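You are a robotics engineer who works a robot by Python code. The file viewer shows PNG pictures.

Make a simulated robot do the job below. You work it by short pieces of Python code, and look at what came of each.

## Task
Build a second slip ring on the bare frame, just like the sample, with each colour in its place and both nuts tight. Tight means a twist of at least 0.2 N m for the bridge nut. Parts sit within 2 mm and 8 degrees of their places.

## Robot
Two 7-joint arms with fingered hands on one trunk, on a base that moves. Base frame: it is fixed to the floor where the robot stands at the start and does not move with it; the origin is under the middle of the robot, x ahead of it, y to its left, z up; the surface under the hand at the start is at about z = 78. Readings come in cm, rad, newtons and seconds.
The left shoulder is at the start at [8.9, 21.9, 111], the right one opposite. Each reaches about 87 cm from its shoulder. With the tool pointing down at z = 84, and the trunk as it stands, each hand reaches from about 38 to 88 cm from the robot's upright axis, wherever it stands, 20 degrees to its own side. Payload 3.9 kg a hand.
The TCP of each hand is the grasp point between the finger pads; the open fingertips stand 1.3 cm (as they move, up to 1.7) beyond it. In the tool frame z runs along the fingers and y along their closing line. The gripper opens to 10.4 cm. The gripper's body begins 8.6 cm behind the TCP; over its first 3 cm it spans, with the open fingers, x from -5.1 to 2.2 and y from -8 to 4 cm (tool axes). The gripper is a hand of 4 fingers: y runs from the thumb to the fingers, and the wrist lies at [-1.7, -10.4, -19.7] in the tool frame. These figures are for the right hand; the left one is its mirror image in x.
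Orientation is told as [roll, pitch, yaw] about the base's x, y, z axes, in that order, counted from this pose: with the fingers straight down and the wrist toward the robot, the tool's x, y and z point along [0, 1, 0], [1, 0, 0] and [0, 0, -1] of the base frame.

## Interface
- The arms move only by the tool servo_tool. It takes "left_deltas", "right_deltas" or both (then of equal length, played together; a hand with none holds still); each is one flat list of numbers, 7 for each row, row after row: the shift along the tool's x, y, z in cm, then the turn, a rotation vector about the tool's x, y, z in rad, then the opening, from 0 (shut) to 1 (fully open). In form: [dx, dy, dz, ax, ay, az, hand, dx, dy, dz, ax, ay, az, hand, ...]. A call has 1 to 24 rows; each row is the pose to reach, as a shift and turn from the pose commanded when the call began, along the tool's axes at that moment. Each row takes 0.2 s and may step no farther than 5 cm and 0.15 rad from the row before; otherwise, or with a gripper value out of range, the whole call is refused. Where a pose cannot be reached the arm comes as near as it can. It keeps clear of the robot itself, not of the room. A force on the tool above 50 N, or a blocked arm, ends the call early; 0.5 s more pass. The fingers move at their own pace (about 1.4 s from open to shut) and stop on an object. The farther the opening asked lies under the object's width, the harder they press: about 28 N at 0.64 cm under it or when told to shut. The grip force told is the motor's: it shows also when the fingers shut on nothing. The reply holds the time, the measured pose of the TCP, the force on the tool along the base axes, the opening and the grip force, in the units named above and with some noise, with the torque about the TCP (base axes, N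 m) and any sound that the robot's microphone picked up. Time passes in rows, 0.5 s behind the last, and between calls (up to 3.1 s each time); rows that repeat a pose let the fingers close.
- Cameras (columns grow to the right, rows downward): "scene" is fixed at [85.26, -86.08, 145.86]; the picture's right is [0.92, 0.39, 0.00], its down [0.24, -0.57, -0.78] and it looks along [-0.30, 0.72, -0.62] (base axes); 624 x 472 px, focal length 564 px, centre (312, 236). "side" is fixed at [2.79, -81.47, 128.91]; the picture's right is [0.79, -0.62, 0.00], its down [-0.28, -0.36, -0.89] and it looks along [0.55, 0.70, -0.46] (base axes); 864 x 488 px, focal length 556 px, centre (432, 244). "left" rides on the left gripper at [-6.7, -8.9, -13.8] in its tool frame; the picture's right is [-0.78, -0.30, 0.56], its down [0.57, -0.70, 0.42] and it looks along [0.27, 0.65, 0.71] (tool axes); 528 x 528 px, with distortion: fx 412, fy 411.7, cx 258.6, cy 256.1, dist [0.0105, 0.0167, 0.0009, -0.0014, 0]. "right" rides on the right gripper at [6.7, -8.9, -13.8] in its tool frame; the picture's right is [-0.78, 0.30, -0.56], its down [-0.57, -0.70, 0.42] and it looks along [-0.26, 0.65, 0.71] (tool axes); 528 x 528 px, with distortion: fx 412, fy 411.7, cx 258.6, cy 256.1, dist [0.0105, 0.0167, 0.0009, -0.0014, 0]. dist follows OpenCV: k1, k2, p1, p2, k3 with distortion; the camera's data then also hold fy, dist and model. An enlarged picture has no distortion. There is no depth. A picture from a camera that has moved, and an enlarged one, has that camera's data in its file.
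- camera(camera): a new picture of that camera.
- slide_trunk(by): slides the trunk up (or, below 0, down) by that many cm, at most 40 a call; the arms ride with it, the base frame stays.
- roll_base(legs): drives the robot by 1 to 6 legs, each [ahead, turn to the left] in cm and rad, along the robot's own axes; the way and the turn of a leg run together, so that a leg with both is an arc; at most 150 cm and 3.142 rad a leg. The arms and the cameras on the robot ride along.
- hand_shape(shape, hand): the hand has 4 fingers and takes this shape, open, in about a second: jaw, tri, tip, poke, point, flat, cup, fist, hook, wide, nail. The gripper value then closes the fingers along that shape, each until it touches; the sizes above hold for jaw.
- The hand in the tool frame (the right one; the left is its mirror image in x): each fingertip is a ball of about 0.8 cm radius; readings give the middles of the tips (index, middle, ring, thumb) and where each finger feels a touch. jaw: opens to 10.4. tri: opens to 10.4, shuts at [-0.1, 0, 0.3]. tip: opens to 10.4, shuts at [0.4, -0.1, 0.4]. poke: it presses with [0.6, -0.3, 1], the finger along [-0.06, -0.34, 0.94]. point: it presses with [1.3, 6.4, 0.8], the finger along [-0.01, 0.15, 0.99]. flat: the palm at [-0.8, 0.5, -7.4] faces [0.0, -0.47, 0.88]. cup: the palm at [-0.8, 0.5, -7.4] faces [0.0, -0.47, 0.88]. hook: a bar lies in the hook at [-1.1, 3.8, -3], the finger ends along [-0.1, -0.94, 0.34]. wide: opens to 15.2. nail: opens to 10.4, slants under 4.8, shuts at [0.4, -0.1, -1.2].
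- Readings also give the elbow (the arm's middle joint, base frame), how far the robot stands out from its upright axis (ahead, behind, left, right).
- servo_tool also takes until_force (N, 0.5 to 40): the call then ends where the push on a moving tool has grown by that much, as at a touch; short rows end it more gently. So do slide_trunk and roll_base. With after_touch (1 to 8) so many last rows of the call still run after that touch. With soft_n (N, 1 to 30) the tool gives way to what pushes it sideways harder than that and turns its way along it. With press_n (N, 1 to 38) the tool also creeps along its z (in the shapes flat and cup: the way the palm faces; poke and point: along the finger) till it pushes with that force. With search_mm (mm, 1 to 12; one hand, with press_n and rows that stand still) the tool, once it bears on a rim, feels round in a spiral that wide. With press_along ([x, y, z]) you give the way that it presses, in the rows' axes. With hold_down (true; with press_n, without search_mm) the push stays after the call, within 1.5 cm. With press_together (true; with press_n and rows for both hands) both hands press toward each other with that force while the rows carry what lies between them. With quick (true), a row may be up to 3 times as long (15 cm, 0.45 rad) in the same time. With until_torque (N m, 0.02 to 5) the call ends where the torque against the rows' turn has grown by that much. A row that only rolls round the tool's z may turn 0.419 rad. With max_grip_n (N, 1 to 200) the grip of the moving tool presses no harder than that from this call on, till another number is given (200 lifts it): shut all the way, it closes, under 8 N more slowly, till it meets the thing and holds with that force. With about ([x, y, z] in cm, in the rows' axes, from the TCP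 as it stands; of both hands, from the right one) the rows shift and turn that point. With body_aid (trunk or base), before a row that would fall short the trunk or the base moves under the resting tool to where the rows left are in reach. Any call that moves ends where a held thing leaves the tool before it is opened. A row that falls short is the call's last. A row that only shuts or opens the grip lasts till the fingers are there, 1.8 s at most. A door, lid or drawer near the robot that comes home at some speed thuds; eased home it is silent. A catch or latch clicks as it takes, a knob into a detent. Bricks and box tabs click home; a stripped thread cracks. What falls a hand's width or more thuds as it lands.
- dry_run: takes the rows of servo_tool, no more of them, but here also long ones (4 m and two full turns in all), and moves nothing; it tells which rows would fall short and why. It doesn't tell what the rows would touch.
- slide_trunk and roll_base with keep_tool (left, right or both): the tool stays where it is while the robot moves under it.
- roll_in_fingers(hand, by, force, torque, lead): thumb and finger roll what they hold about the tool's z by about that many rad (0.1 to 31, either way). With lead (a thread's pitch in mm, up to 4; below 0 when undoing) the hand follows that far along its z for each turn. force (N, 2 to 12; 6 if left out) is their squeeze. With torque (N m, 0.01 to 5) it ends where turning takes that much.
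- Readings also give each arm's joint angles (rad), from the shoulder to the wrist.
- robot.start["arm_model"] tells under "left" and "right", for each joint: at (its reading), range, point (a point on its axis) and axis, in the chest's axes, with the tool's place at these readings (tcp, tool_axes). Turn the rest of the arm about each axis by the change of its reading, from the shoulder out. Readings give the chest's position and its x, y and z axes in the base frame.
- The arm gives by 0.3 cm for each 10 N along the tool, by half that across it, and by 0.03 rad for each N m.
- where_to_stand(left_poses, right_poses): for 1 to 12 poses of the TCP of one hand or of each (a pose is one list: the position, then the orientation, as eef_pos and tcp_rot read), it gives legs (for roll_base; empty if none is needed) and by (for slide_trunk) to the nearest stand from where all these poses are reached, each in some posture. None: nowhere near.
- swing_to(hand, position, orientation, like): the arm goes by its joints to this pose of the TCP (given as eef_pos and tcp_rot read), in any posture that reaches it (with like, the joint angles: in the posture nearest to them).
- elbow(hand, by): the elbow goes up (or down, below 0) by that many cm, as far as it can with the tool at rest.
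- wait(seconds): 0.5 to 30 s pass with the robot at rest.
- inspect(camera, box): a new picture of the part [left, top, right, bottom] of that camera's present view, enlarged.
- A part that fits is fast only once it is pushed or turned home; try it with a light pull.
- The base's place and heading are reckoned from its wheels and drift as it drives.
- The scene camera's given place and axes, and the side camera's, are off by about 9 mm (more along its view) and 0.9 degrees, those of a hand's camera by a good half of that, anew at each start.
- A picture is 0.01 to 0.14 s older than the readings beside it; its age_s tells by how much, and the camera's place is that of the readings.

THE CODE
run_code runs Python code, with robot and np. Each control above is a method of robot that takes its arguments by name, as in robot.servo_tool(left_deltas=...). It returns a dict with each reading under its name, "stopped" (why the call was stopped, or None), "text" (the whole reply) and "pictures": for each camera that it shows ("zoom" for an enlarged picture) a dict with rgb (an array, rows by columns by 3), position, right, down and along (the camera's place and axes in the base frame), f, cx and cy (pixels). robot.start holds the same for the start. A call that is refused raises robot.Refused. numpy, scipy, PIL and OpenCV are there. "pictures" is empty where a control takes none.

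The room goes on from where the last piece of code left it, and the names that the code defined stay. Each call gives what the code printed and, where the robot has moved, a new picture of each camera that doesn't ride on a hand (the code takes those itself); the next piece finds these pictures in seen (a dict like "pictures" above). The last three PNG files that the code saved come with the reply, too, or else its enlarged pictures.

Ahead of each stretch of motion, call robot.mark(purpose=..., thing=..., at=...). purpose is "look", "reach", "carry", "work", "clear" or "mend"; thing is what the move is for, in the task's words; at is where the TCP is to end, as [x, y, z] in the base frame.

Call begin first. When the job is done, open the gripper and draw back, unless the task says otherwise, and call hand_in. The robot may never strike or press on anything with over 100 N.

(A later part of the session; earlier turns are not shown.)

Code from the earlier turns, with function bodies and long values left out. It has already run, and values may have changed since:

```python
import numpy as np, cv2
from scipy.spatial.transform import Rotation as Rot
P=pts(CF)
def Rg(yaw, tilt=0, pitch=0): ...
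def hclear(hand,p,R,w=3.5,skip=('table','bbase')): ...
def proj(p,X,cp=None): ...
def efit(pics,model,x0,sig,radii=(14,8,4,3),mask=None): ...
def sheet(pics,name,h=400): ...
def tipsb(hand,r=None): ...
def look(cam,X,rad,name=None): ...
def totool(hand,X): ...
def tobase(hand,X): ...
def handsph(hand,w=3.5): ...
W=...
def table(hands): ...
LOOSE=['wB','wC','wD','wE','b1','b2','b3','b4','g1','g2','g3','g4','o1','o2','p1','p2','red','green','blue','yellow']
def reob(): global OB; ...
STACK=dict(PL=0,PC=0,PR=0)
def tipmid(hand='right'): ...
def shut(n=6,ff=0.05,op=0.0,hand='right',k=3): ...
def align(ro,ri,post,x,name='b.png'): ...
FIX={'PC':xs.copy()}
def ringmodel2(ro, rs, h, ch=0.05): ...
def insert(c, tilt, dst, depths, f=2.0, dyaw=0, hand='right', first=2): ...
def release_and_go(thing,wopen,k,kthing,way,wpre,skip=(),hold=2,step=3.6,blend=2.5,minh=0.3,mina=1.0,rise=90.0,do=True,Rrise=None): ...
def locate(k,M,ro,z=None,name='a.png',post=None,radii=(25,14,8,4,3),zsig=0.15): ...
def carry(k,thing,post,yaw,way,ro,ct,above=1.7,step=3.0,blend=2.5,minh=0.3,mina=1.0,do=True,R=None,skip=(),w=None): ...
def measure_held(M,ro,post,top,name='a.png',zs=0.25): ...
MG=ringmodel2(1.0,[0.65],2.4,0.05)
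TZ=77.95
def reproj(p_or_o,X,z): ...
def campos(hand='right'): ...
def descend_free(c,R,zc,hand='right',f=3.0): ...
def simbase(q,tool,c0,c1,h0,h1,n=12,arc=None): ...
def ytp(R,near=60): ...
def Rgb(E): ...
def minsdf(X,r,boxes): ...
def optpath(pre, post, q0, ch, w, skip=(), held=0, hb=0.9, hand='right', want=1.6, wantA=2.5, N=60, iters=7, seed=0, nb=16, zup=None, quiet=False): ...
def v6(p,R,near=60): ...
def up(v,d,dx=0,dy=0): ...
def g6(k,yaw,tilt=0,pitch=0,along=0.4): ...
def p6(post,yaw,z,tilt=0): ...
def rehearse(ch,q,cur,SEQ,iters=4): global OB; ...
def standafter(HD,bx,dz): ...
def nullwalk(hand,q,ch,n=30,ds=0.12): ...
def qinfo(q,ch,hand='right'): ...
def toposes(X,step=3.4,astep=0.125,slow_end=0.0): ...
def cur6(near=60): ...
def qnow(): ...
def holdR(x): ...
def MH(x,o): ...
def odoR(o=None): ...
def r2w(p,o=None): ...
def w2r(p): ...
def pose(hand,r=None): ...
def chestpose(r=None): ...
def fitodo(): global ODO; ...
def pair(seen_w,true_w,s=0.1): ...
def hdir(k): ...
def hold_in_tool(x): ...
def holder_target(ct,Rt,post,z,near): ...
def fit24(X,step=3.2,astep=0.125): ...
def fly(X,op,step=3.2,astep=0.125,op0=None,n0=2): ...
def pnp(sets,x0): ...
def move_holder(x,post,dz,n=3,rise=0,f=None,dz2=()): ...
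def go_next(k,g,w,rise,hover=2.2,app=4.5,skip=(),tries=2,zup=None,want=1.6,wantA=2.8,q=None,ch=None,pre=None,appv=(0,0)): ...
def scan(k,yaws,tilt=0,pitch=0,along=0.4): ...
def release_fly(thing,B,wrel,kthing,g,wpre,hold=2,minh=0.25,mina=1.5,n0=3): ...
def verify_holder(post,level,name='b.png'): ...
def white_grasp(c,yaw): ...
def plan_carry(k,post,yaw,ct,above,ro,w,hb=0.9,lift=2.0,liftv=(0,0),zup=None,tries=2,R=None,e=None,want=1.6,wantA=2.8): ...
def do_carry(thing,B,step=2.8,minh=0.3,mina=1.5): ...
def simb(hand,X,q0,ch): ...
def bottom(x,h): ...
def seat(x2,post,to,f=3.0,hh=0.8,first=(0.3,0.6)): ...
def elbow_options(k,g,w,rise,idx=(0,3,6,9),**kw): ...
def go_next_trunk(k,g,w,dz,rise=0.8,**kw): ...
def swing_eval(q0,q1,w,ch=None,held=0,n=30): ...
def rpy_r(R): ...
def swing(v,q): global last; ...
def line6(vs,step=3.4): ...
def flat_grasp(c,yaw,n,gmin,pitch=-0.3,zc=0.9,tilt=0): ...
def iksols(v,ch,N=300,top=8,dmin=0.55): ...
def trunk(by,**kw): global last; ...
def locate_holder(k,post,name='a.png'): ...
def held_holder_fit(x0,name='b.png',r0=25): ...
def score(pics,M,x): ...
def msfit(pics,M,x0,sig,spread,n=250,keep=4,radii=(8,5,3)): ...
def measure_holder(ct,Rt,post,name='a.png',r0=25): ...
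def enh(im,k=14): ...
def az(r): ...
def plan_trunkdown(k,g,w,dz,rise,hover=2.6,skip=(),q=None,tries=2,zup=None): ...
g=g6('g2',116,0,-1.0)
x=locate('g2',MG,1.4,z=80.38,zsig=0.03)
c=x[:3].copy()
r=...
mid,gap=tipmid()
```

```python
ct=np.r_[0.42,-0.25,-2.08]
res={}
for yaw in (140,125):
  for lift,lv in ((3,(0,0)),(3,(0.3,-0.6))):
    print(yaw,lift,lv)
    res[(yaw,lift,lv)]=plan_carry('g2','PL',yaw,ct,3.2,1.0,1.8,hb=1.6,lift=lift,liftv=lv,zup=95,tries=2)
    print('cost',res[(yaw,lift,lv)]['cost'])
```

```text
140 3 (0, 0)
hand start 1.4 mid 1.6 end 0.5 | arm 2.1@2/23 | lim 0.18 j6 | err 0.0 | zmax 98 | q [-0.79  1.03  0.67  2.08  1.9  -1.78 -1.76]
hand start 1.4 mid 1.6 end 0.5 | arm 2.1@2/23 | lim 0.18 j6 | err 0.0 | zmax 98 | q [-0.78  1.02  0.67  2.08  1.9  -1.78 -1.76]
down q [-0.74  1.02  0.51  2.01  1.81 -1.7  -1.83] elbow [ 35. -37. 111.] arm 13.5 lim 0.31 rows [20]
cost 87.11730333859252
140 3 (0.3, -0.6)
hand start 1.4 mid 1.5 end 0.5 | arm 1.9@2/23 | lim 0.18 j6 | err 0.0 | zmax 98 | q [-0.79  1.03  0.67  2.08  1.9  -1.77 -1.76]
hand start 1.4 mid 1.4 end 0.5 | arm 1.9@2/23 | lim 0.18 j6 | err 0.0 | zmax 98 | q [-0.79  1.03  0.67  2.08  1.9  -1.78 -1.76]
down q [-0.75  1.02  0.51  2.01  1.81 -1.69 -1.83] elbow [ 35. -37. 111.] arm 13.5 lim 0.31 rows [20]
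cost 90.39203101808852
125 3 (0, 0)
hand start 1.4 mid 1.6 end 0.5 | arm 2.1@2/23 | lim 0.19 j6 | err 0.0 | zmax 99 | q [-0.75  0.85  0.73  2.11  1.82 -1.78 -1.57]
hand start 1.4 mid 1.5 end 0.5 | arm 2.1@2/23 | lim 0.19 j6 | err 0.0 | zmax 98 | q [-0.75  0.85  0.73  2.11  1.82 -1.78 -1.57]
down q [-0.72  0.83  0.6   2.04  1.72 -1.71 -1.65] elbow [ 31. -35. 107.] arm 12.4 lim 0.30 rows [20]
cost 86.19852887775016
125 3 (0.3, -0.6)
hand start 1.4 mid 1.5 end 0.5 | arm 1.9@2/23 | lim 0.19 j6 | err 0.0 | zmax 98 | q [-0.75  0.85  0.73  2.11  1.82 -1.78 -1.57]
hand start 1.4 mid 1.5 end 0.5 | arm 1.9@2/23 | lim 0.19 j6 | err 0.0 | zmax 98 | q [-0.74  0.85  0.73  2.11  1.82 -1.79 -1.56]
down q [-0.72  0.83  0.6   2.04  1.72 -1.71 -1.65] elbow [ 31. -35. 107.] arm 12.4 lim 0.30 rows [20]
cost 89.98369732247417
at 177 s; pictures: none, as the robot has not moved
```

```python
B=res[(140,3,(0,0))]
print(B['X'].round(1)); print(B['hc'].round(1)); print(B['ac'].round(1))
r=do_carry('grey spacer',B)
x1,x2=measure_held(MG,1.3,'PL',0.85)
```

```text
[[ 8.390e+01 -3.500e+00  7.830e+01  1.161e+02  1.000e-01 -1.500e+00]
 [ 8.390e+01 -3.500e+00  7.980e+01  1.161e+02  1.000e-01 -1.500e+00]
 [ 8.390e+01 -3.500e+00  8.130e+01  1.161e+02  1.000e-01 -1.500e+00]
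 [ 8.400e+01 -3.600e+00  8.300e+01  1.153e+02 -1.000e-01 -1.500e+00]
 [ 8.400e+01 -3.800e+00  8.540e+01  1.136e+02 -4.000e-01 -1.500e+00]
 [ 8.390e+01 -4.100e+00  8.810e+01  1.116e+02 -9.000e-01 -1.500e+00]
 [ 8.360e+01 -4.700e+00  9.070e+01  1.099e+02 -1.300e+00 -1.500e+00]
 [ 8.300e+01 -5.400e+00  9.310e+01  1.088e+02 -1.700e+00 -1.500e+00]
 [ 8.200e+01 -6.200e+00  9.520e+01  1.086e+02 -1.900e+00 -1.500e+00]
 [ 8.080e+01 -7.200e+00  9.670e+01  1.093e+02 -1.900e+00 -1.500e+00]
 [ 7.920e+01 -8.300e+00  9.770e+01  1.110e+02 -1.900e+00 -1.500e+00]
 [ 7.730e+01 -9.500e+00  9.830e+01  1.135e+02 -1.700e+00 -1.500e+00]
 [ 7.510e+01 -1.070e+01  9.830e+01  1.167e+02 -1.400e+00 -1.500e+00]
 [ 7.270e+01 -1.200e+01  9.800e+01  1.204e+02 -1.000e+00 -1.500e+00]
 [ 7.020e+01 -1.330e+01  9.730e+01  1.243e+02 -7.000e-01 -1.500e+00]
 [ 6.760e+01 -1.450e+01  9.640e+01  1.281e+02 -4.000e-01 -1.500e+00]
 [ 6.510e+01 -1.560e+01  9.540e+01  1.317e+02 -1.000e-01 -1.500e+00]
 [ 6.280e+01 -1.660e+01  9.430e+01  1.347e+02  0.000e+00 -1.500e+00]
 [ 6.080e+01 -1.740e+01  9.320e+01  1.372e+02  1.000e-01 -1.500e+00]
 [ 5.910e+01 -1.800e+01  9.230e+01  1.388e+02  1.000e-01 -1.500e+00]
 [ 5.810e+01 -1.840e+01  9.150e+01  1.397e+02  0.000e+00 -1.500e+00]
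 [ 5.770e+01 -1.850e+01  9.080e+01  1.400e+02  0.000e+00 -1.500e+00]
 [ 5.770e+01 -1.850e+01  8.960e+01  1.400e+02  0.000e+00 -1.500e+00]]
[1.4 1.7 1.7 1.7 1.8 1.8 1.6 1.6 1.8 1.8 2.6 3.4 4.6 6.  6.  6.  6.  6.
 6.  3.2 2.4 1.7 0.5]
[2.2 2.2 2.1 2.2 2.6 3.2 4.  4.9 6.  6.  6.  6.  6.  6.  6.  6.  6.  6.
 6.  6.  6.  6.  6. ]
t 181.3 stop None pos [57.07, -19.11, 89.51] rot [ 1.000e-01 -1.400e+00  1.389e+02] F [1.3, -0.2, -0.1] T [0.01, 0.02, 0.0] open 1.28 grip 4.8 tips [0.83, 1.18, -1.12] [0.18, -1.78, -1.29] elb [33.91, -37.45, 112.65] q [-0.799, 1.042, 0.661, 2.082, 1.904, -1.756, -1.759] chest [11.16, 3.58, 120.81]
['right_touch: [[0.59, 0.55, -1.1], -, -, [0.23, -1.27, -1.28]]'] gap 1.44 miss [-0.06  0.09 -0.11 -0.47  0.11  0.11]
hand  [ 5.7459e+01 -1.8885e+01  9.1682e+01  1.9000e-02 -6.0000e-03  1.0000e-03
 -4.6000e-02] [0.86] tool [ 0.45 -0.14 -2.18] offset [-0.17  0.15]
fixed [ 5.7388e+01 -1.8913e+01  9.1747e+01  3.0000e-02 -2.7000e-02  2.0000e-03
 -4.3000e-02] [0.79, 0.76] offset [-0.26  0.11]
at 181 s; pictures: scene, side, a.png
```

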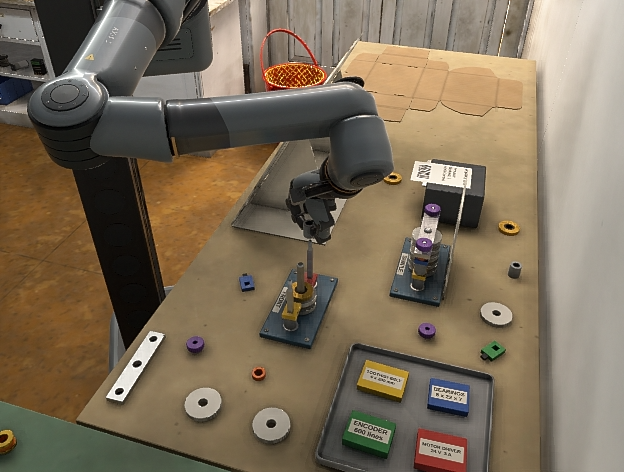

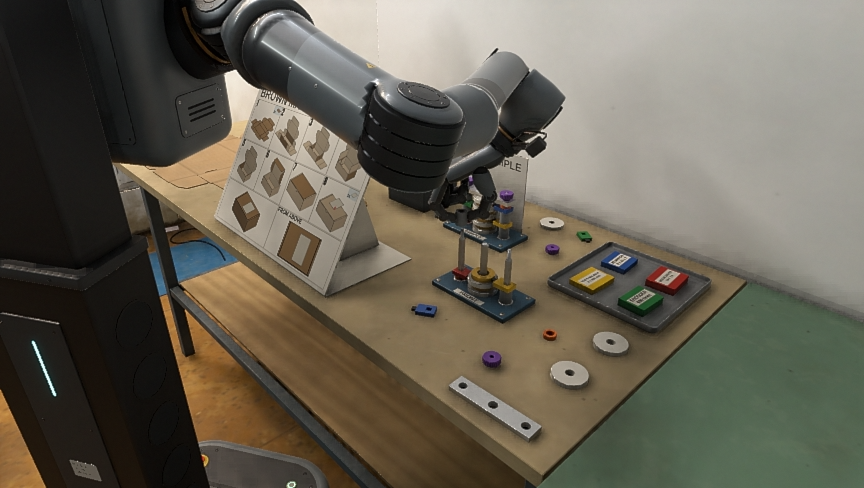

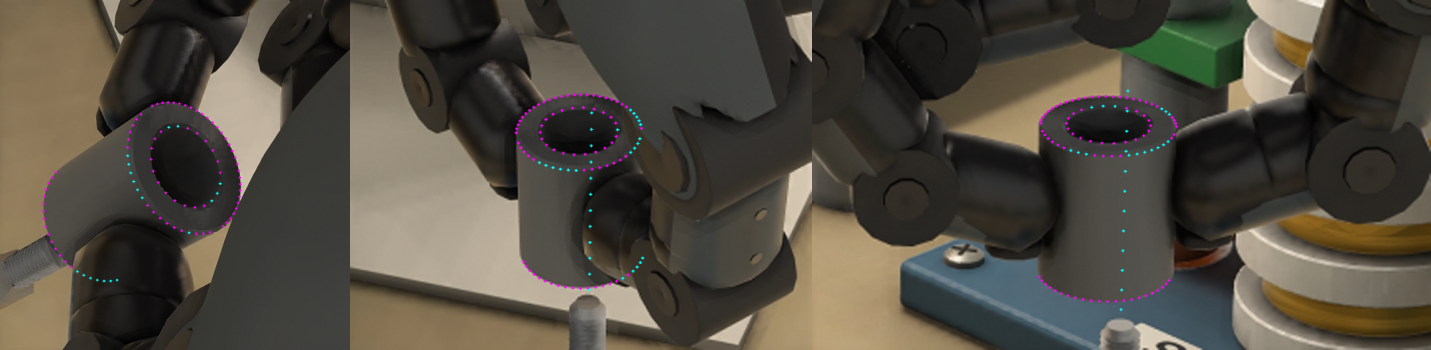

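```python
h,Rh=pose('right')
for dz in (4,5,6,7): print(dz,hclear('right',h+[0.26,-0.11,-dz],Rh,1.5,('table','bbase','PL')))
robot.mark(purpose='carry',thing='grey spacer',at=[float(v) for v in w2r(h+[0.26,-0.11,-6])])
r=seat(x2,'PL',85.75,hh=2.4)
sheet([look('scene',np.r_[P['PL'][:2],84],5),look('side',np.r_[P['PL'][:2],84],5)],'a.png',400)
```

```text
4 (np.float64(1.810654722320134), 'PC')
5 (np.float64(1.7377192110080812), 'PC')
6 (np.float64(1.6765480164736157), 'PC')
7 (np.float64(1.0256443800266357), 'stack')
t 184.9 stop stopped in row 13 (right hand): the force on the tool changed by as much as was asked; the commanded pose now lies on the row's line, as far along as the tool got pos [57.24, -19.25, 83.53] rot [  2.1  -1.5 138.9] F [0.3, -2.2, 0.8] T [0.06, -0.01, 0.01] open 1.32 grip 4.8 tips [0.78, 1.27, -1.24] [0.14, -1.77, -1.38] elb [35.21, -36.86, 111.55] q [-0.724, 1.061, 0.452, 1.981, 1.808, -1.665, -1.819] chest [11.14, 3.54, 120.86]
['right_touch: [[0.57, 0.79, -1.05], -, -, [0.36, -1.22, -1.17]]'] went down 5.98
at 185 s; pictures: scene, side, a.png
```

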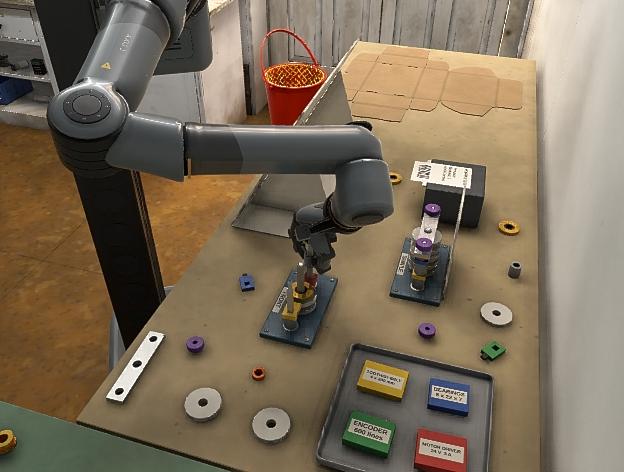

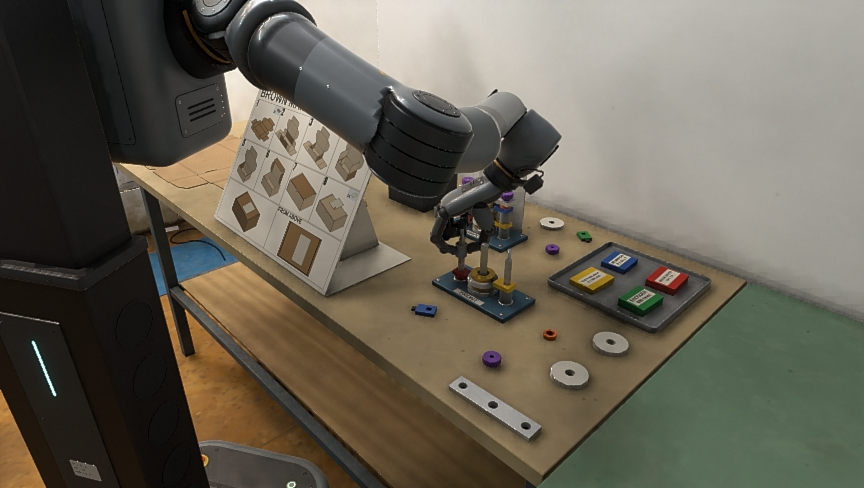

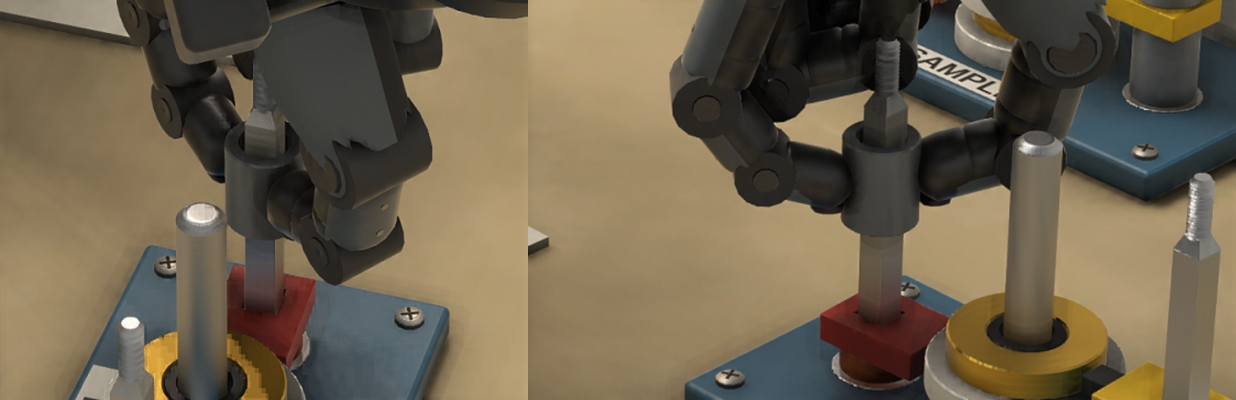

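```python
STACK['PL']=4.0;TF=reob()
print(W)
for tl in (-10,-14,-18,-22):
    print(tl,end=' ');scan('g3',range(70,150,8),tl)
print(P['g3'])
```

```text
{'wB': 5.6, 'wC': 5.6, 'wD': 5.6, 'wE': 5.6, 'b1': 4.8, 'b2': 4.8, 'b3': 4.8, 'b4': 4.8, 'g1': 3, 'g2': 3, 'g3': 3, 'g4': 3, 'o1': 3, 'o2': 3, 'red': 3.2, 'yellow': 3.2, 'green': 3.2, 'blue': 3.2, 'p1': 3.6, 'p2': 3.6}
-10 g3 70:-1.1sign 78:-1.8sign 86:-1.4sign 94:-0.2sign 102:1.1sign 110:0.8wall 118:-0.7wall 126:-2.0wall 134:-3.3wall 142:-4.5wall
-14 g3 70:-1.7sign 78:-1.1sign 86:-2.0sign 94:-1.0sign 102:0.3sign 110:2.0wall 118:0.5wall 126:-0.9wall 134:-2.3wall 142:-3.5wall
-18 g3 70:-1.1sign 78:-1.7sign 86:-1.2sign 94:-1.8sign 102:-0.4sign 110:1.5sign 118:1.7wall 126:0.2wall 134:-1.2wall 142:-2.7wall
-22 g3 70:-1.0sign 78:-1.1sign 86:-1.6sign 94:-1.7sign 102:-1.1sign 110:1.0sign 118:2.9wall 126:1.3wall 134:-0.2wall 142:-1.8wall
[89.08360733 -1.40787159 80.4556076 ]
at 185 s; pictures: none, as the robot has not moved
```

```python
for yaw,tl in ((114,-16),(115,-18),(116,-20)):
    g=g6('g3',yaw,tl,-1.3);S=handsph('right',3.2);X=S[:,:3]@Rg(*g[3:]).T+g[:3]
    lo=(X[:,2]-S[:,3]-TZ);print(yaw,tl,'lowest',np.sort(lo)[:6].round(2),hclear('right',g[:3],Rg(*g[3:]),3.2,('table','g3')))
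    print('   place',[(y,np.round(hclear('right',p6('PR',y,85.3,tl)[:3],Rg(y,tl),3.2,('table','PR'))[0],1)) for y in range(0,150,15)])
g=g6('g3',115,-18,-1.3)
B=go_next('g3',g,3.2,5.0,zup=96,skip=(),app=4.0)
print(B['X'].round(1)); print(B['hc'].round(1)); print(B['ac'].round(1))
```

```text
114 -16 lowest [0.73 0.87 1.04 1.11 1.35 1.35] (np.float64(1.7035429170159109), 'wall')
   place [(0, np.float64(2.3)), (15, np.float64(2.2)), (30, np.float64(2.2)), (45, np.float64(1.1)), (60, np.float64(-0.0)), (75, np.float64(-1.2)), (90, np.float64(-1.1)), (105, np.float64(-0.2)), (120, np.float64(0.7)), (135, np.float64(0.7))]
115 -18 lowest [0.72 0.89 1.02 1.12 1.32 1.32] (np.float64(2.1110936673336553), 'wall')
   place [(0, np.float64(2.3)), (15, np.float64(2.2)), (30, np.float64(2.1)), (45, np.float64(1.1)), (60, np.float64(-0.1)), (75, np.float64(-1.3)), (90, np.float64(-1.0)), (105, np.float64(-0.2)), (120, np.float64(0.8)), (135, np.float64(0.8))]
116 -20 lowest [0.7  0.9  1.   1.13 1.29 1.29] (np.float64(2.5073208792832418), 'wall')
   place [(0, np.float64(2.3)), (15, np.float64(2.2)), (30, np.float64(2.0)), (45, np.float64(1.0)), (60, np.float64(-0.1)), (75, np.float64(-1.4)), (90, np.float64(-0.9)), (105, np.float64(-0.1)), (120, np.float64(0.8)), (135, np.float64(0.9))]
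hand start -0.0 mid 1.5 end 2.1 | arm 2.1@24/26 | lim 0.25 j6 | err 0.0 | zmax 97 | q [ 0.55  0.94 -0.21  0.82  1.67 -1.34 -1.91]
hand start -0.0 mid 1.5 end 2.1 | arm 2.1@24/26 | lim 0.25 j6 | err 0.0 | zmax 98 | q [ 0.55  0.94 -0.21  0.82  1.67 -1.34 -1.91]
at grasp q [ 0.59  0.9  -0.22  0.7   1.66 -1.33 -1.98] elbow [ 57. -15. 108.] arm 2.2 lim 0.67 hand (np.float64(2.1110936673336553), 'wall') rows [19]
[[ 57.8 -18.6  83.5 139.6   2.1  -1.5]
 [ 57.8 -18.6  86.  139.6   2.1  -1.5]
 [ 57.8 -18.6  88.5 139.6   2.1  -1.5]
 [ 58.  -18.5  89.2 139.3   2.   -1.5]
 [ 58.6 -18.2  89.9 138.4   1.7  -1.5]
 [ 59.5 -17.8  90.8 137.    1.2  -1.5]
 [ 60.8 -17.3  91.7 135.2   0.6  -1.5]
 [ 62.3 -16.7  92.7 133.1  -0.2  -1.5]
 [ 64.  -16.1  93.7 130.8  -1.2  -1.5]
 [ 65.9 -15.4  94.8 128.4  -2.3  -1.5]
 [ 67.9 -14.6  95.8 126.   -3.5  -1.5]
 [ 70.  -13.7  96.6 123.6  -4.7  -1.5]
 [ 72.2 -12.8  97.2 121.4  -6.1  -1.4]
 [ 74.3 -11.8  97.5 119.4  -7.5  -1.4]
 [ 76.5 -10.7  97.5 117.7  -8.9  -1.4]
 [ 78.6  -9.6  97.2 116.2 -10.3  -1.4]
 [ 80.6  -8.4  96.4 115.1 -11.6  -1.4]
 [ 82.5  -7.2  95.2 114.3 -12.9  -1.4]
 [ 84.3  -6.   93.7 113.9 -14.1  -1.3]
 [ 85.8  -4.8  91.8 113.7 -15.2  -1.3]
 [ 87.1  -3.6  89.8 113.8 -16.2  -1.3]
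 [ 88.2  -2.6  87.6 114.1 -16.9  -1.3]
 [ 89.   -1.7  85.5 114.5 -17.5  -1.3]
 [ 89.5  -1.1  83.8 114.8 -17.9  -1.3]
 [ 89.7  -0.9  82.7 115.  -18.   -1.3]
 [ 89.7  -0.9  80.9 115.  -18.   -1.3]]
[-0.   0.8  1.1  1.6  2.1  2.9  3.9  6.   6.   6.   6.   6.   6.   4.6
  3.4  2.7  1.9  1.5  2.   2.6  3.6  3.6  2.8  2.3  2.1  2.1]
[6.  6.  6.  6.  6.  6.  6.  6.  6.  6.  6.  6.  6.  6.  6.  6.  6.  6.
 6.  5.6 4.4 3.5 2.7 2.2 2.1 2.1]
at 185 s; pictures: none, as the robot has not moved
```

```python
r=release_fly('grey spacer',B,3.2,'grey spacer',g,3.2)
x=locate('g3',MG,1.4,z=80.38,zsig=0.03,post='PL')
```

```text
t 190.7 stop None pos [89.31, -1.85, 80.65] rot [-17.8  -1.  114.9] F [-0.5, 0.0, 0.3] T [0.01, -0.01, 0.04] open 3.21 grip 0.0 tips [0.93, 2.34, -1.16] [-0.02, -2.58, -1.42] elb [55.86, -16.92, 108.09] q [0.539, 0.927, -0.169, 0.824, 1.634, -1.351, -1.904] chest [11.24, 3.78, 120.74]
[] gap 3.42 miss [-0.04  0.09 -0.3   0.19  0.18  0.22]
q [ 0.54  0.93 -0.17  0.82  1.63 -1.35 -1.9 ] elbow [ 56. -16. 108.] arm 2.0 lim 0.66 [[0.93, 2.34, -1.16], [-1.1, -0.41, -4.54], [-3.06, -0.73, -5.41], [-0.02, -2.58, -1.42]]
g3 [ 8.9088e+01 -1.5900e+00  8.0404e+01  0.0000e+00  0.0000e+00  3.0000e-03
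 -5.1000e-02] [0.87] was [89.08 -1.41 80.46]
at 191 s; pictures: scene, side, a.png
```

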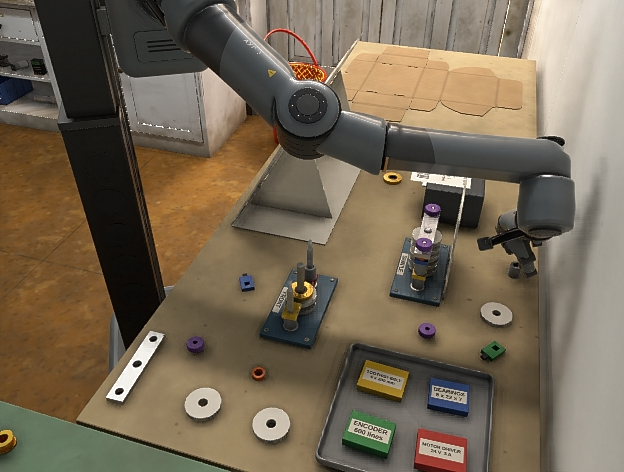

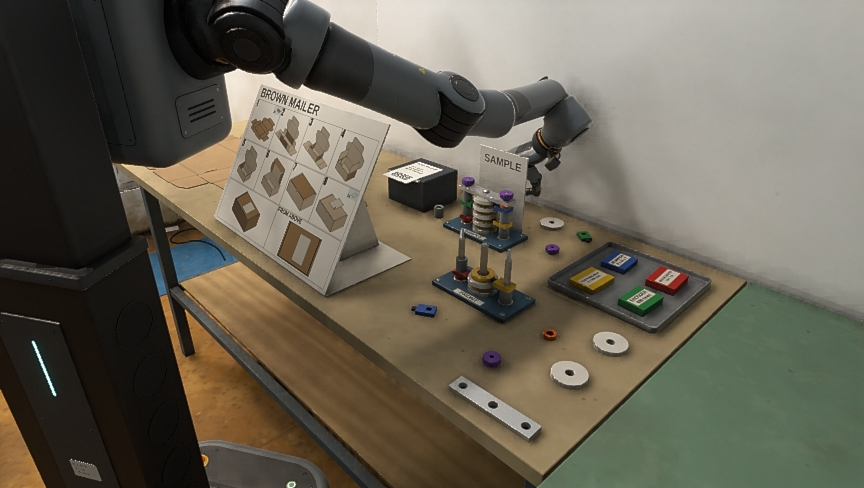

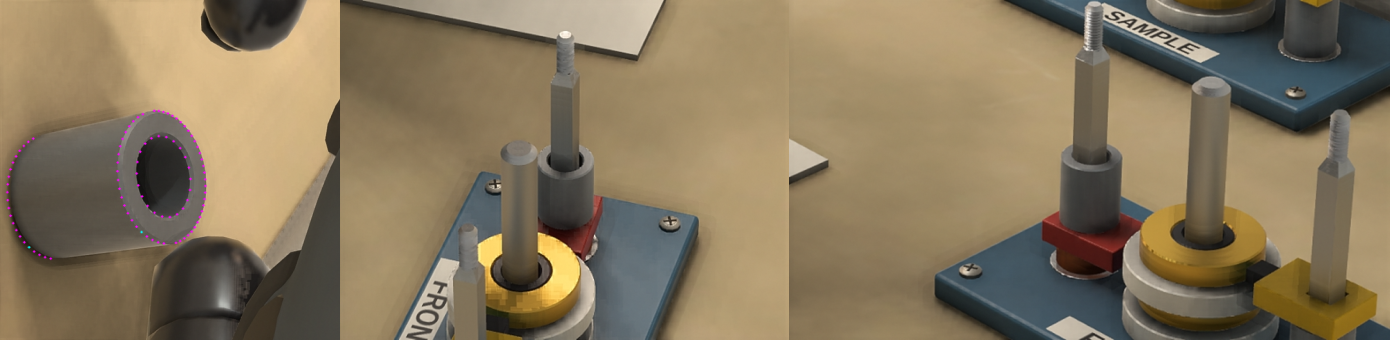

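```python
c=x[:3].copy()
r=descend_free(c,Rg(115,-18,-1.8),1.55)
if not r['stopped']:
    r=shut(5,ff=0)
    print(tipsb('right').round(2), tipmid())
    a=look('right',c-[0,0,0.8],2.6);b=look('scene',c,3);sheet([a,b],'a.png',340)
```

```text
t 192.2 stop None pos [89.46, -2.15, 78.53] rot [-18.   -1.9 115. ] F [-1.0, -0.2, -0.2] T [0.0, -0.01, 0.0] open 3.21 grip 0.1 tips [0.93, 2.34, -1.16] [-0.02, -2.58, -1.42] elb [56.17, -15.27, 108.0] q [0.6, 0.883, -0.176, 0.668, 1.627, -1.354, -2.005] chest [11.25, 3.79, 120.74]
[] ball heights [1.47 1.85] off [ 0.05 -0.04]
t 193.9 stop None pos [89.25, -2.16, 78.72] rot [-18.   -1.9 115. ] F [-0.6, 0.3, 1.0] T [0.05, -0.02, 0.0] open 1.31 grip 3.0 tips [0.85, 1.18, -1.09] [0.1, -1.74, -1.33] elb [56.17, -15.27, 108.0] q [0.6, 0.885, -0.176, 0.67, 1.627, -1.354, -2.004] chest [11.21, 3.78, 120.74]
['right_touch: [[0.49, 0.68, -0.68], -, -, [0.0, -1.13, -1.06]]'] gap 1.42
[[88.08 -0.59 79.53]
 [89.3  -1.8  84.02]
 [90.87 -1.57 85.37]
 [89.92 -2.96 79.9 ]] (array([ 0.475, -0.28 , -1.21 ]), np.float64(1.424318104961844))
at 194 s; pictures: scene, side, a.png
```

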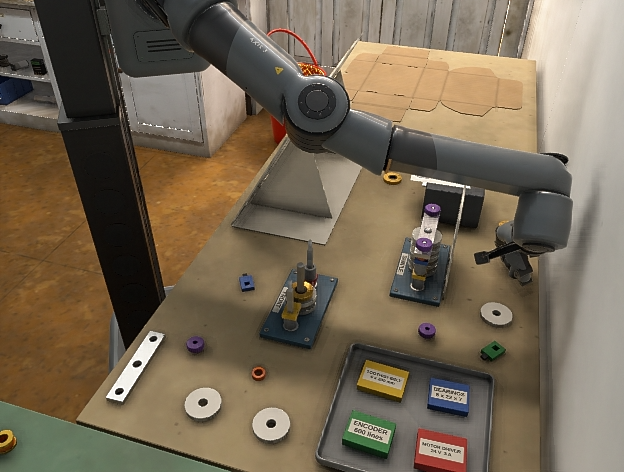

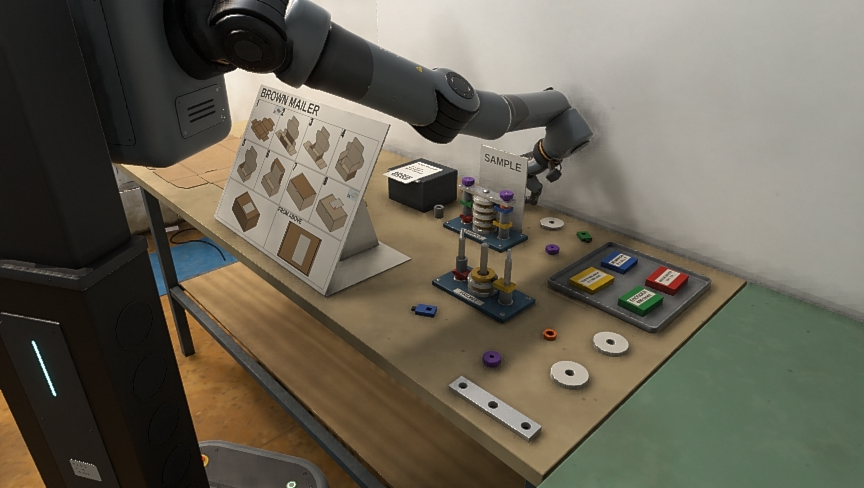

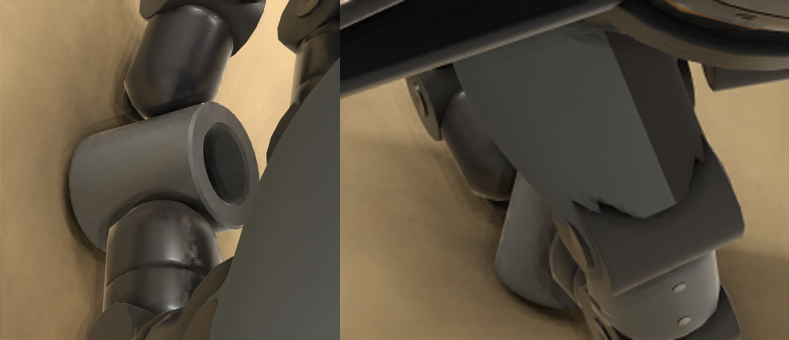

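```python
a=look('right',c-[0,0,0.8],2.6);b=look('scene',c-[0,0,1],2.6)
x1,q=efit([a],MG,np.r_[c,0,0,0,0],[.3,.3,.1,0.2,0.2,0.002,0.02],radii=(30,20,12,8,4,3));print(x1.round(3),q,totool('right',x1[:3]).round(2))
u=proj(b,[np.r_[c[:2]+d,z] for d in ([0,0],) for z in np.linspace(TZ,TZ+2.4,12)]);b['ov']=(u,np.zeros(12,bool))
sheet([a,b],'a.png',400)
print(robot.camera(camera='right')['text'][:900])
```

```text
[ 8.9242e+01 -1.4190e+00  8.0536e+01 -5.0000e-02 -3.0000e-02  1.0000e-03
  4.0000e-03] [0.82] [-0.13 -0.03 -1.87]
taken
at 194 s; pictures: a.png
```

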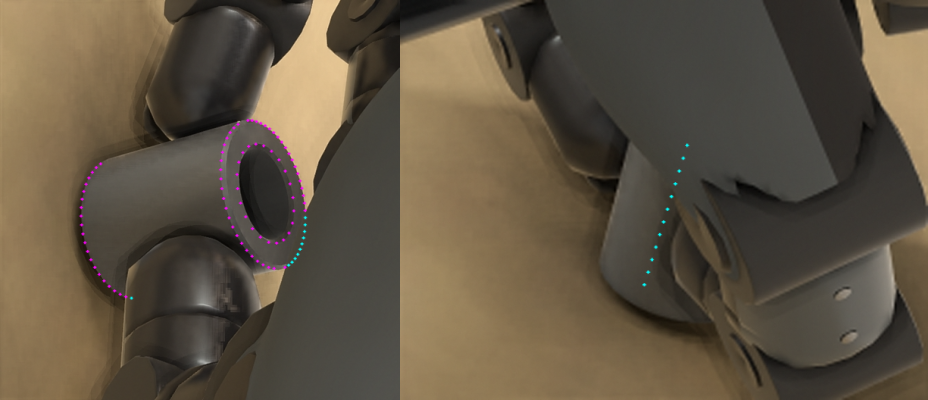

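```python
ct=totool('right',x1[:3]);h,Rh=pose('right');res={}
ax=Rh.T@Rot.from_rotvec([x1[3],x1[4],0]).as_matrix()[:,2];print('axis in tool',ax.round(3))
LOOSE.remove('g3');reob()
for yaw in (30,40,50,125,135):
    Rp=Rg(yaw,-18,-1.8);p=np.r_[P['PR'][:2],86.2]-Rp@ct
    print(yaw,hclear('right',p,Rp,1.5,('table','PR')),hclear('right',p,Rp,3.2,('table','PR')),hclear('right',p,Rp,3.2,('table','PC')))
for yaw in (40,130):
    Rp=Rg(yaw,-18,-1.8);e=np.r_[np.r_[P['PR'][:2],P['PR'][2]+3.2]-Rp@ct,yaw,-18,-1.8]
    res[yaw]=plan_carry('g3','PR',yaw,ct,3.2,1.0,1.8,hb=1.6,lift=2.5,zup=93,e=e);print(res[yaw]['cost'])
```

```text
axis in tool [-0.303  0.091 -0.949]
30 (np.float64(1.4083747144674077), 'PC') (np.float64(1.8141530639352796), 'PC') (np.float64(-0.9871811584298835), 'PR')
40 (np.float64(0.6979724833649539), 'PC') (np.float64(1.0713717279664507), 'PC') (np.float64(-0.9871811584298835), 'PR')
50 (np.float64(-0.015224213718550761), 'PC') (np.float64(0.2980607688453467), 'PC') (np.float64(-0.9871811584298835), 'PR')
125 (np.float64(1.118342826579176), 'PC') (np.float64(1.118342826579176), 'PC') (np.float64(-0.9871811584298835), 'PR')
135 (np.float64(0.9868289990165415), 'PC') (np.float64(0.9868289990165415), 'PC') (np.float64(-0.9871811584298835), 'PR')
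hand start 2.1 mid 2.1 end 0.4 | arm 2.1@1/30 | lim 0.04 j4 | err 0.0 | zmax 96 | q [-0.89  0.1   0.91  2.46  1.04 -1.18 -0.81]
hand start 2.1 mid 1.5 end 0.4 | arm 2.1@1/30 | lim 0.04 j4 | err 0.0 | zmax 97 | q [-0.89  0.1   0.91  2.46  1.04 -1.18 -0.81]
down q [-0.86  0.05  0.82  2.37  0.97 -1.09 -0.9 ] elbow [ 14. -24. 101.] arm 9.0 lim 0.15 rows [22]
114.54590006845143
hand start 2.1 mid 1.6 end 0.4 | arm 2.1@1/27 | lim 0.19 j6 | err 0.0 | zmax 98 | q [-0.89  0.79  0.93  1.89  1.92 -1.8  -2.13]
hand start 2.1 mid 1.5 end 0.4 | arm 2.1@1/27 | lim 0.20 j6 | err 0.0 | zmax 98 | q [-0.89  0.79  0.93  1.89  1.92 -1.8  -2.13]
down q [-0.84  0.77  0.81  1.82  1.84 -1.74 -2.21] elbow [ 28. -36. 109.] arm 14.7 lim 0.27 rows [22]
91.65925372546073
at 194 s; pictures: none, as the robot has not moved
```

```python
B=res[130];print(B['X'].round(1)[::2]);print(B['hc'].round(1));print(B['ac'].round(1))
r=do_carry('grey spacer',B)
c0=tobase('right',ct);a=look('right',c0-[0,0,0.8],2.5);b=look('scene',c0-[0,0,1.2],2.9);c_=look('side',c0-[0,0,1.2],2.7)
x1,q=efit([a],MG,np.r_[c0,0,0,0,0],[.3,.3,.2,0.2,0.2,0.002,0.02],radii=(30,20,12,8,4,3));print('hand',x1.round(3),q,totool('right',x1[:3]).round(2),(x1[:2]-P['PR'][:2]).round(2))
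x2,q=efit([b,c_],MG,np.r_[x1[:5],0,0],[.3,.3,.3,0.05,0.05,0.002,0.02],radii=(20,12,8,4,3));print('fixed',x2.round(3),q,(x2[:2]-FIX['PR']).round(2))
sheet([a,b,c_],'a.png',380)
```

```text
[[ 89.6  -1.1  78.7 115.  -18.   -2. ]
 [ 89.5  -1.4  82.4 114.8 -18.1  -2. ]
 [ 88.9  -2.9  85.8 114.  -18.5  -2. ]
 [ 87.5  -5.5  89.7 113.4 -19.   -2. ]
 [ 85.3  -8.8  93.2 113.4 -19.3  -1.9]
 [ 82.3 -12.4  95.9 114.5 -19.4  -1.9]
 [ 78.8 -16.   97.4 116.5 -19.2  -1.9]
 [ 74.8 -19.5  97.7 119.1 -18.9  -1.9]
 [ 70.7 -22.5  97.1 122.1 -18.5  -1.9]
 [ 66.8 -25.   95.8 125.  -18.2  -1.8]
 [ 63.3 -26.8  94.2 127.5 -17.9  -1.8]
 [ 60.7 -28.   92.6 129.1 -17.9  -1.8]
 [ 59.2 -28.6  91.4 129.9 -18.   -1.8]
 [ 59.  -28.6  89.8 130.  -18.   -1.8]]
[2.1 2.1 2.3 2.7 3.4 4.2 3.6 2.7 2.3 1.7 1.5 2.  3.7 5.8 6.  6.  6.  6.
 6.  6.  6.  4.4 3.3 2.5 2.  1.6 0.4]
[2.2 2.1 2.2 2.6 3.3 4.1 5.2 6.  6.  6.  6.  6.  6.  6.  6.  6.  6.  6.
 6.  6.  6.  6.  6.  6.  6.  6.  6. ]
t 198.8 stop None pos [58.65, -29.4, 89.86] rot [-18.   -1.4 130. ] F [-0.3, -0.1, -0.9] T [-0.02, 0.0, -0.03] open 1.25 grip 2.6 tips [0.85, 1.18, -1.09] [0.1, -1.74, -1.33] elb [27.04, -37.58, 111.18] q [-0.909, 0.82, 0.909, 1.876, 1.937, -1.761, -2.145] chest [11.18, 3.7, 121.0]
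['right_touch: [[0.49, 0.69, -0.73], -, -, [0.06, -1.1, -1.09]]'] gap 1.42 miss [ 0.32 -0.08  0.02  0.12 -0.04  0.29]
hand [ 5.8983e+01 -2.9044e+01  9.1783e+01 -2.0700e-01 -6.5000e-02 -0.0000e+00
  5.0000e-03] [0.7] [-0.16 -0.02 -1.97] [ 0.3  -0.07]
fixed [ 5.9004e+01 -2.8868e+01  9.1495e+01 -2.4300e-01  2.0000e-03 -1.0000e-03
  3.5000e-02] [0.32, 0.55] [0.3 0.1]
at 199 s; pictures: scene, side, a.png
```

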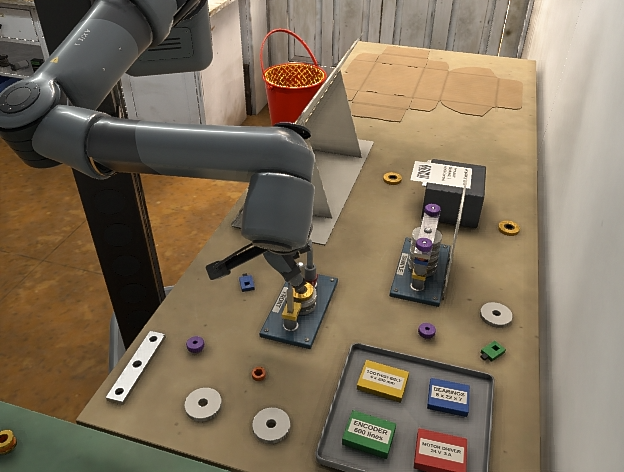

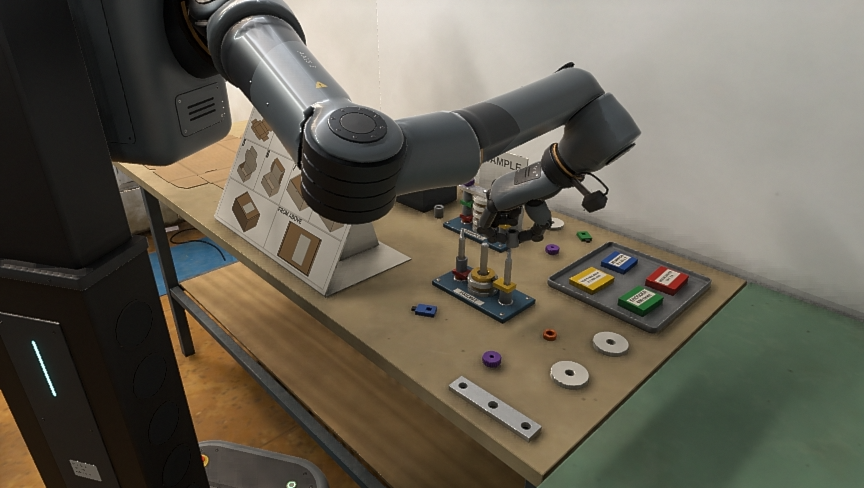

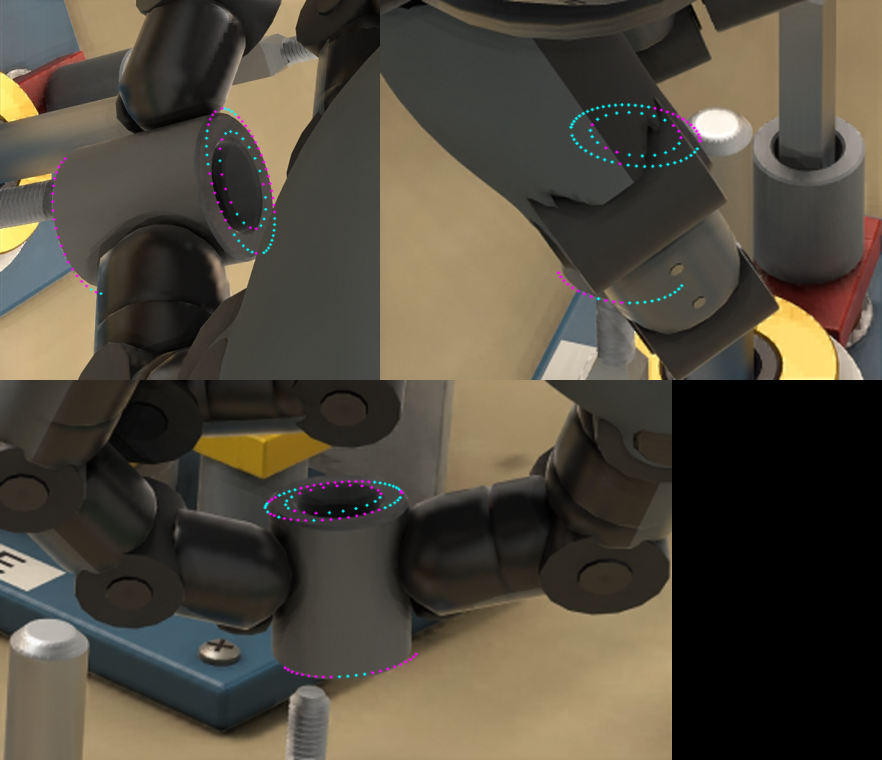

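```python
h,Rh=pose('right');axw=Rh@ax;t0=np.cross([0,0,1],axw)[:2];c0=tobase('right',ct);print(c0,t0)
x1,q=efit([a],MG,np.r_[c0,t0,0,0],[.1,.1,.1,0.04,0.04,0.002,0.02],radii=(8,5,4,3));print('hand',x1.round(3),q,totool('right',x1[:3]).round(2),(x1[:2]-P['PR'][:2]).round(2))
x2,q=efit([c_],MG,np.r_[x1[:5],0,0],[.15,.15,.15,0.04,0.04,0.002,0.02],radii=(14,10,6,4,3));print('fixed',x2.round(3),q,(x2[:2]-FIX['PR']).round(2))
print(bottom(x1,2.4)-P['PR'],bottom(x2,2.4)[:2]-FIX['PR'])
u=proj(c_,[np.r_[FIX['PR'],z] for z in np.linspace(87,91,12)]);c_['ov']=(np.r_[c_['ov'][0],u],np.r_[c_['ov'][1],np.zeros(12,bool)])
u=proj(a,[np.r_[P['PR'][:2],z] for z in np.linspace(86,89,12)]);a['ov']=(np.r_[a['ov'][0],u],np.r_[a['ov'][1],np.zeros(12,bool)])
sheet([a,c_],'a.png',420)
```

```text
[ 58.99491657 -29.04484893  91.67667058] [-0.04591722 -0.04744508]
hand [ 5.9051e+01 -2.9006e+01  9.1627e+01 -7.5000e-02 -2.3000e-02  1.0000e-03
  2.0000e-03] [0.81] [-0.18 -0.04 -1.8 ] [ 0.37 -0.03]
fixed [ 5.8946e+01 -2.9064e+01  9.1568e+01 -7.4000e-02 -2.2000e-02 -0.0000e+00
 -3.0000e-03] [0.75] [ 0.24 -0.1 ]
[ 0.42077379 -0.21147211  0.77378335] [ 0.29668942 -0.27695433]
at 199 s; pictures: a.png
```

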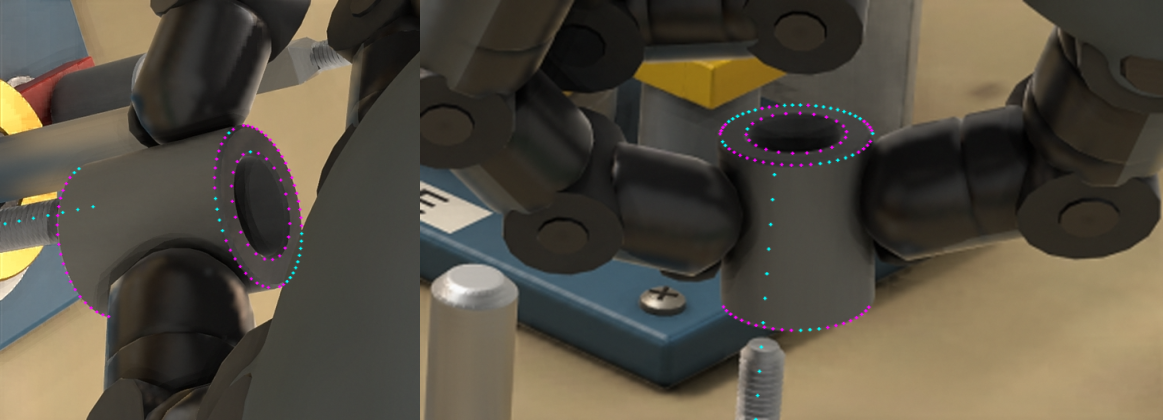

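```python
x2m=x2.copy();x2m[:2]+=[0.04,0.03]
robot.mark(purpose='carry',thing='grey spacer',at=[float(v) for v in w2r(h+[-0.3,0.2,-4.5])])
r=seat(x2m,'PR',87.05,hh=2.4,first=(0.2,0.45))
sheet([look('right',np.r_[P['PR'][:2],86],3.5),look('side',np.r_[P['PR'][:2],85],5)],'a.png',400)
```

```text
t 201.7 stop stopped in row 11 (right hand): the force on the tool changed by as much as was asked; the commanded pose now lies on the row's line, as far along as the tool got pos [58.27, -29.21, 85.67] rot [-20.   -5.4 130.2] F [0.5, 0.1, 2.6] T [0.01, 0.06, -0.02] open 1.29 grip 3.6 tips [0.82, 1.22, -1.21] [0.1, -1.74, -1.33] elb [27.93, -36.64, 109.27] q [-0.84, 0.791, 0.815, 1.77, 1.918, -1.759, -2.234] chest [11.15, 3.71, 121.0]
['right_touch: [[0.52, 0.71, -0.75], [-0.8, 0.03, -2.77], -, [0.05, -1.24, -1.05]]'] went down 4.19
at 202 s; pictures: scene, side, a.png
```

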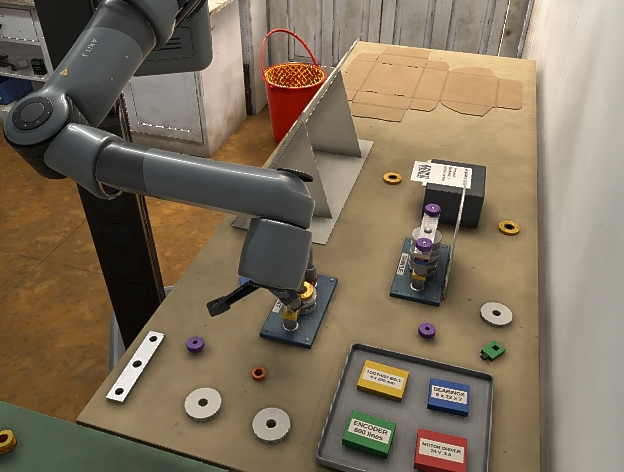

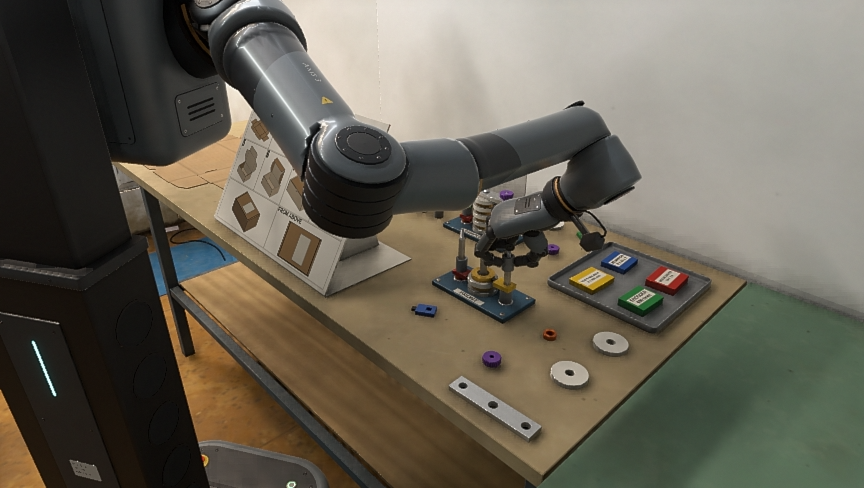

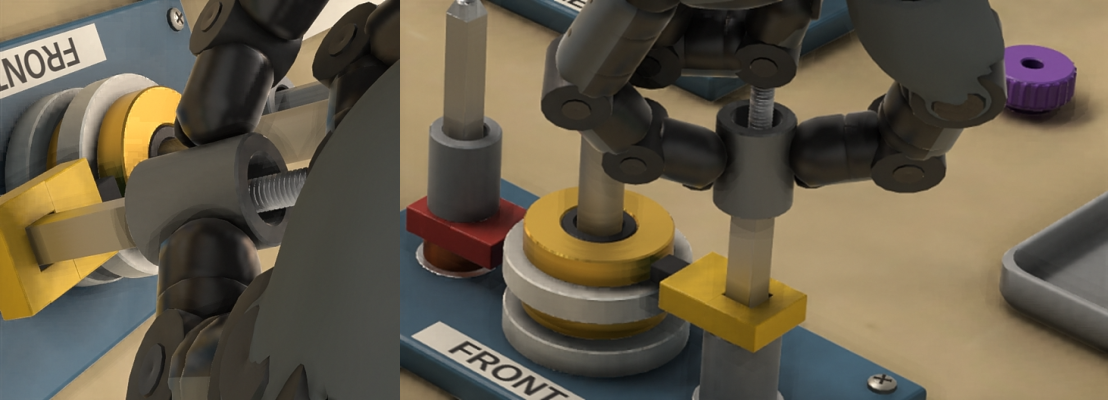

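```python
STACK['PR']=5.6;TF=reob()
scan('wE',range(-60,150,10))
res={}
for yaw in (55,65,75):
    g=g6('wE',yaw);print(yaw);res[yaw]=go_next('wE',g,5.65,3.0,zup=91,tries=1)
```

```text
wE -60:-0.3sign -50:-1.2sign -40:-2.0sign -30:-2.7sign -20:-3.1sign -10:-2.4sign 0:-2.1sign 10:-1.3sign 20:-0.9sign 30:-0.3sign 40:0.9sign 50:2.0sign 60:2.1gree 70:1.2gree 80:0.6gree 90:0.2gree 100:0.4gree 110:-0.0wall 120:-1.6wall 130:-3.0wall 140:-4.1wall
55
hand start 0.1 mid 1.7 end 2.2 | arm 6.0@27/28 | lim 0.22 j6 | err 0.0 | zmax 90 | q [ 0.06  1.04  0.04  1.22  1.47 -0.97 -0.76]
at grasp q [ 0.09  1.01  0.02  1.15  1.47 -0.95 -0.81] elbow [ 50. -26. 106.] arm 4.6 lim 1.06 hand (np.float64(2.2052023070937183), 'wall') rows [17]
65
hand start 0.1 mid 1.6 end 2.2 | arm 6.0@0/27 | lim 0.22 j6 | err 0.0 | zmax 90 | q [ 0.16  1.04  0.03  1.09  1.55 -1.1  -1.01]
at grasp q [ 0.19  1.    0.01  1.01  1.55 -1.08 -1.06] elbow [ 51. -24. 106.] arm 5.8 lim 0.93 hand (np.float64(1.6378063552124766), 'green') rows [16]
75
hand start 0.1 mid 1.5 end 2.4 | arm 6.0@0/26 | lim 0.21 j6 | err 0.0 | zmax 90 | q [ 0.28  1.02  0.01  0.93  1.59 -1.23 -1.24]
at grasp q [ 0.32  0.99 -0.02  0.83  1.58 -1.22 -1.3 ] elbow [ 53. -21. 107.] arm 6.3 lim 0.79 hand (np.float64(0.8714800988242835), 'green') rows [16]
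at 202 s; pictures: none, as the robot has not moved
```

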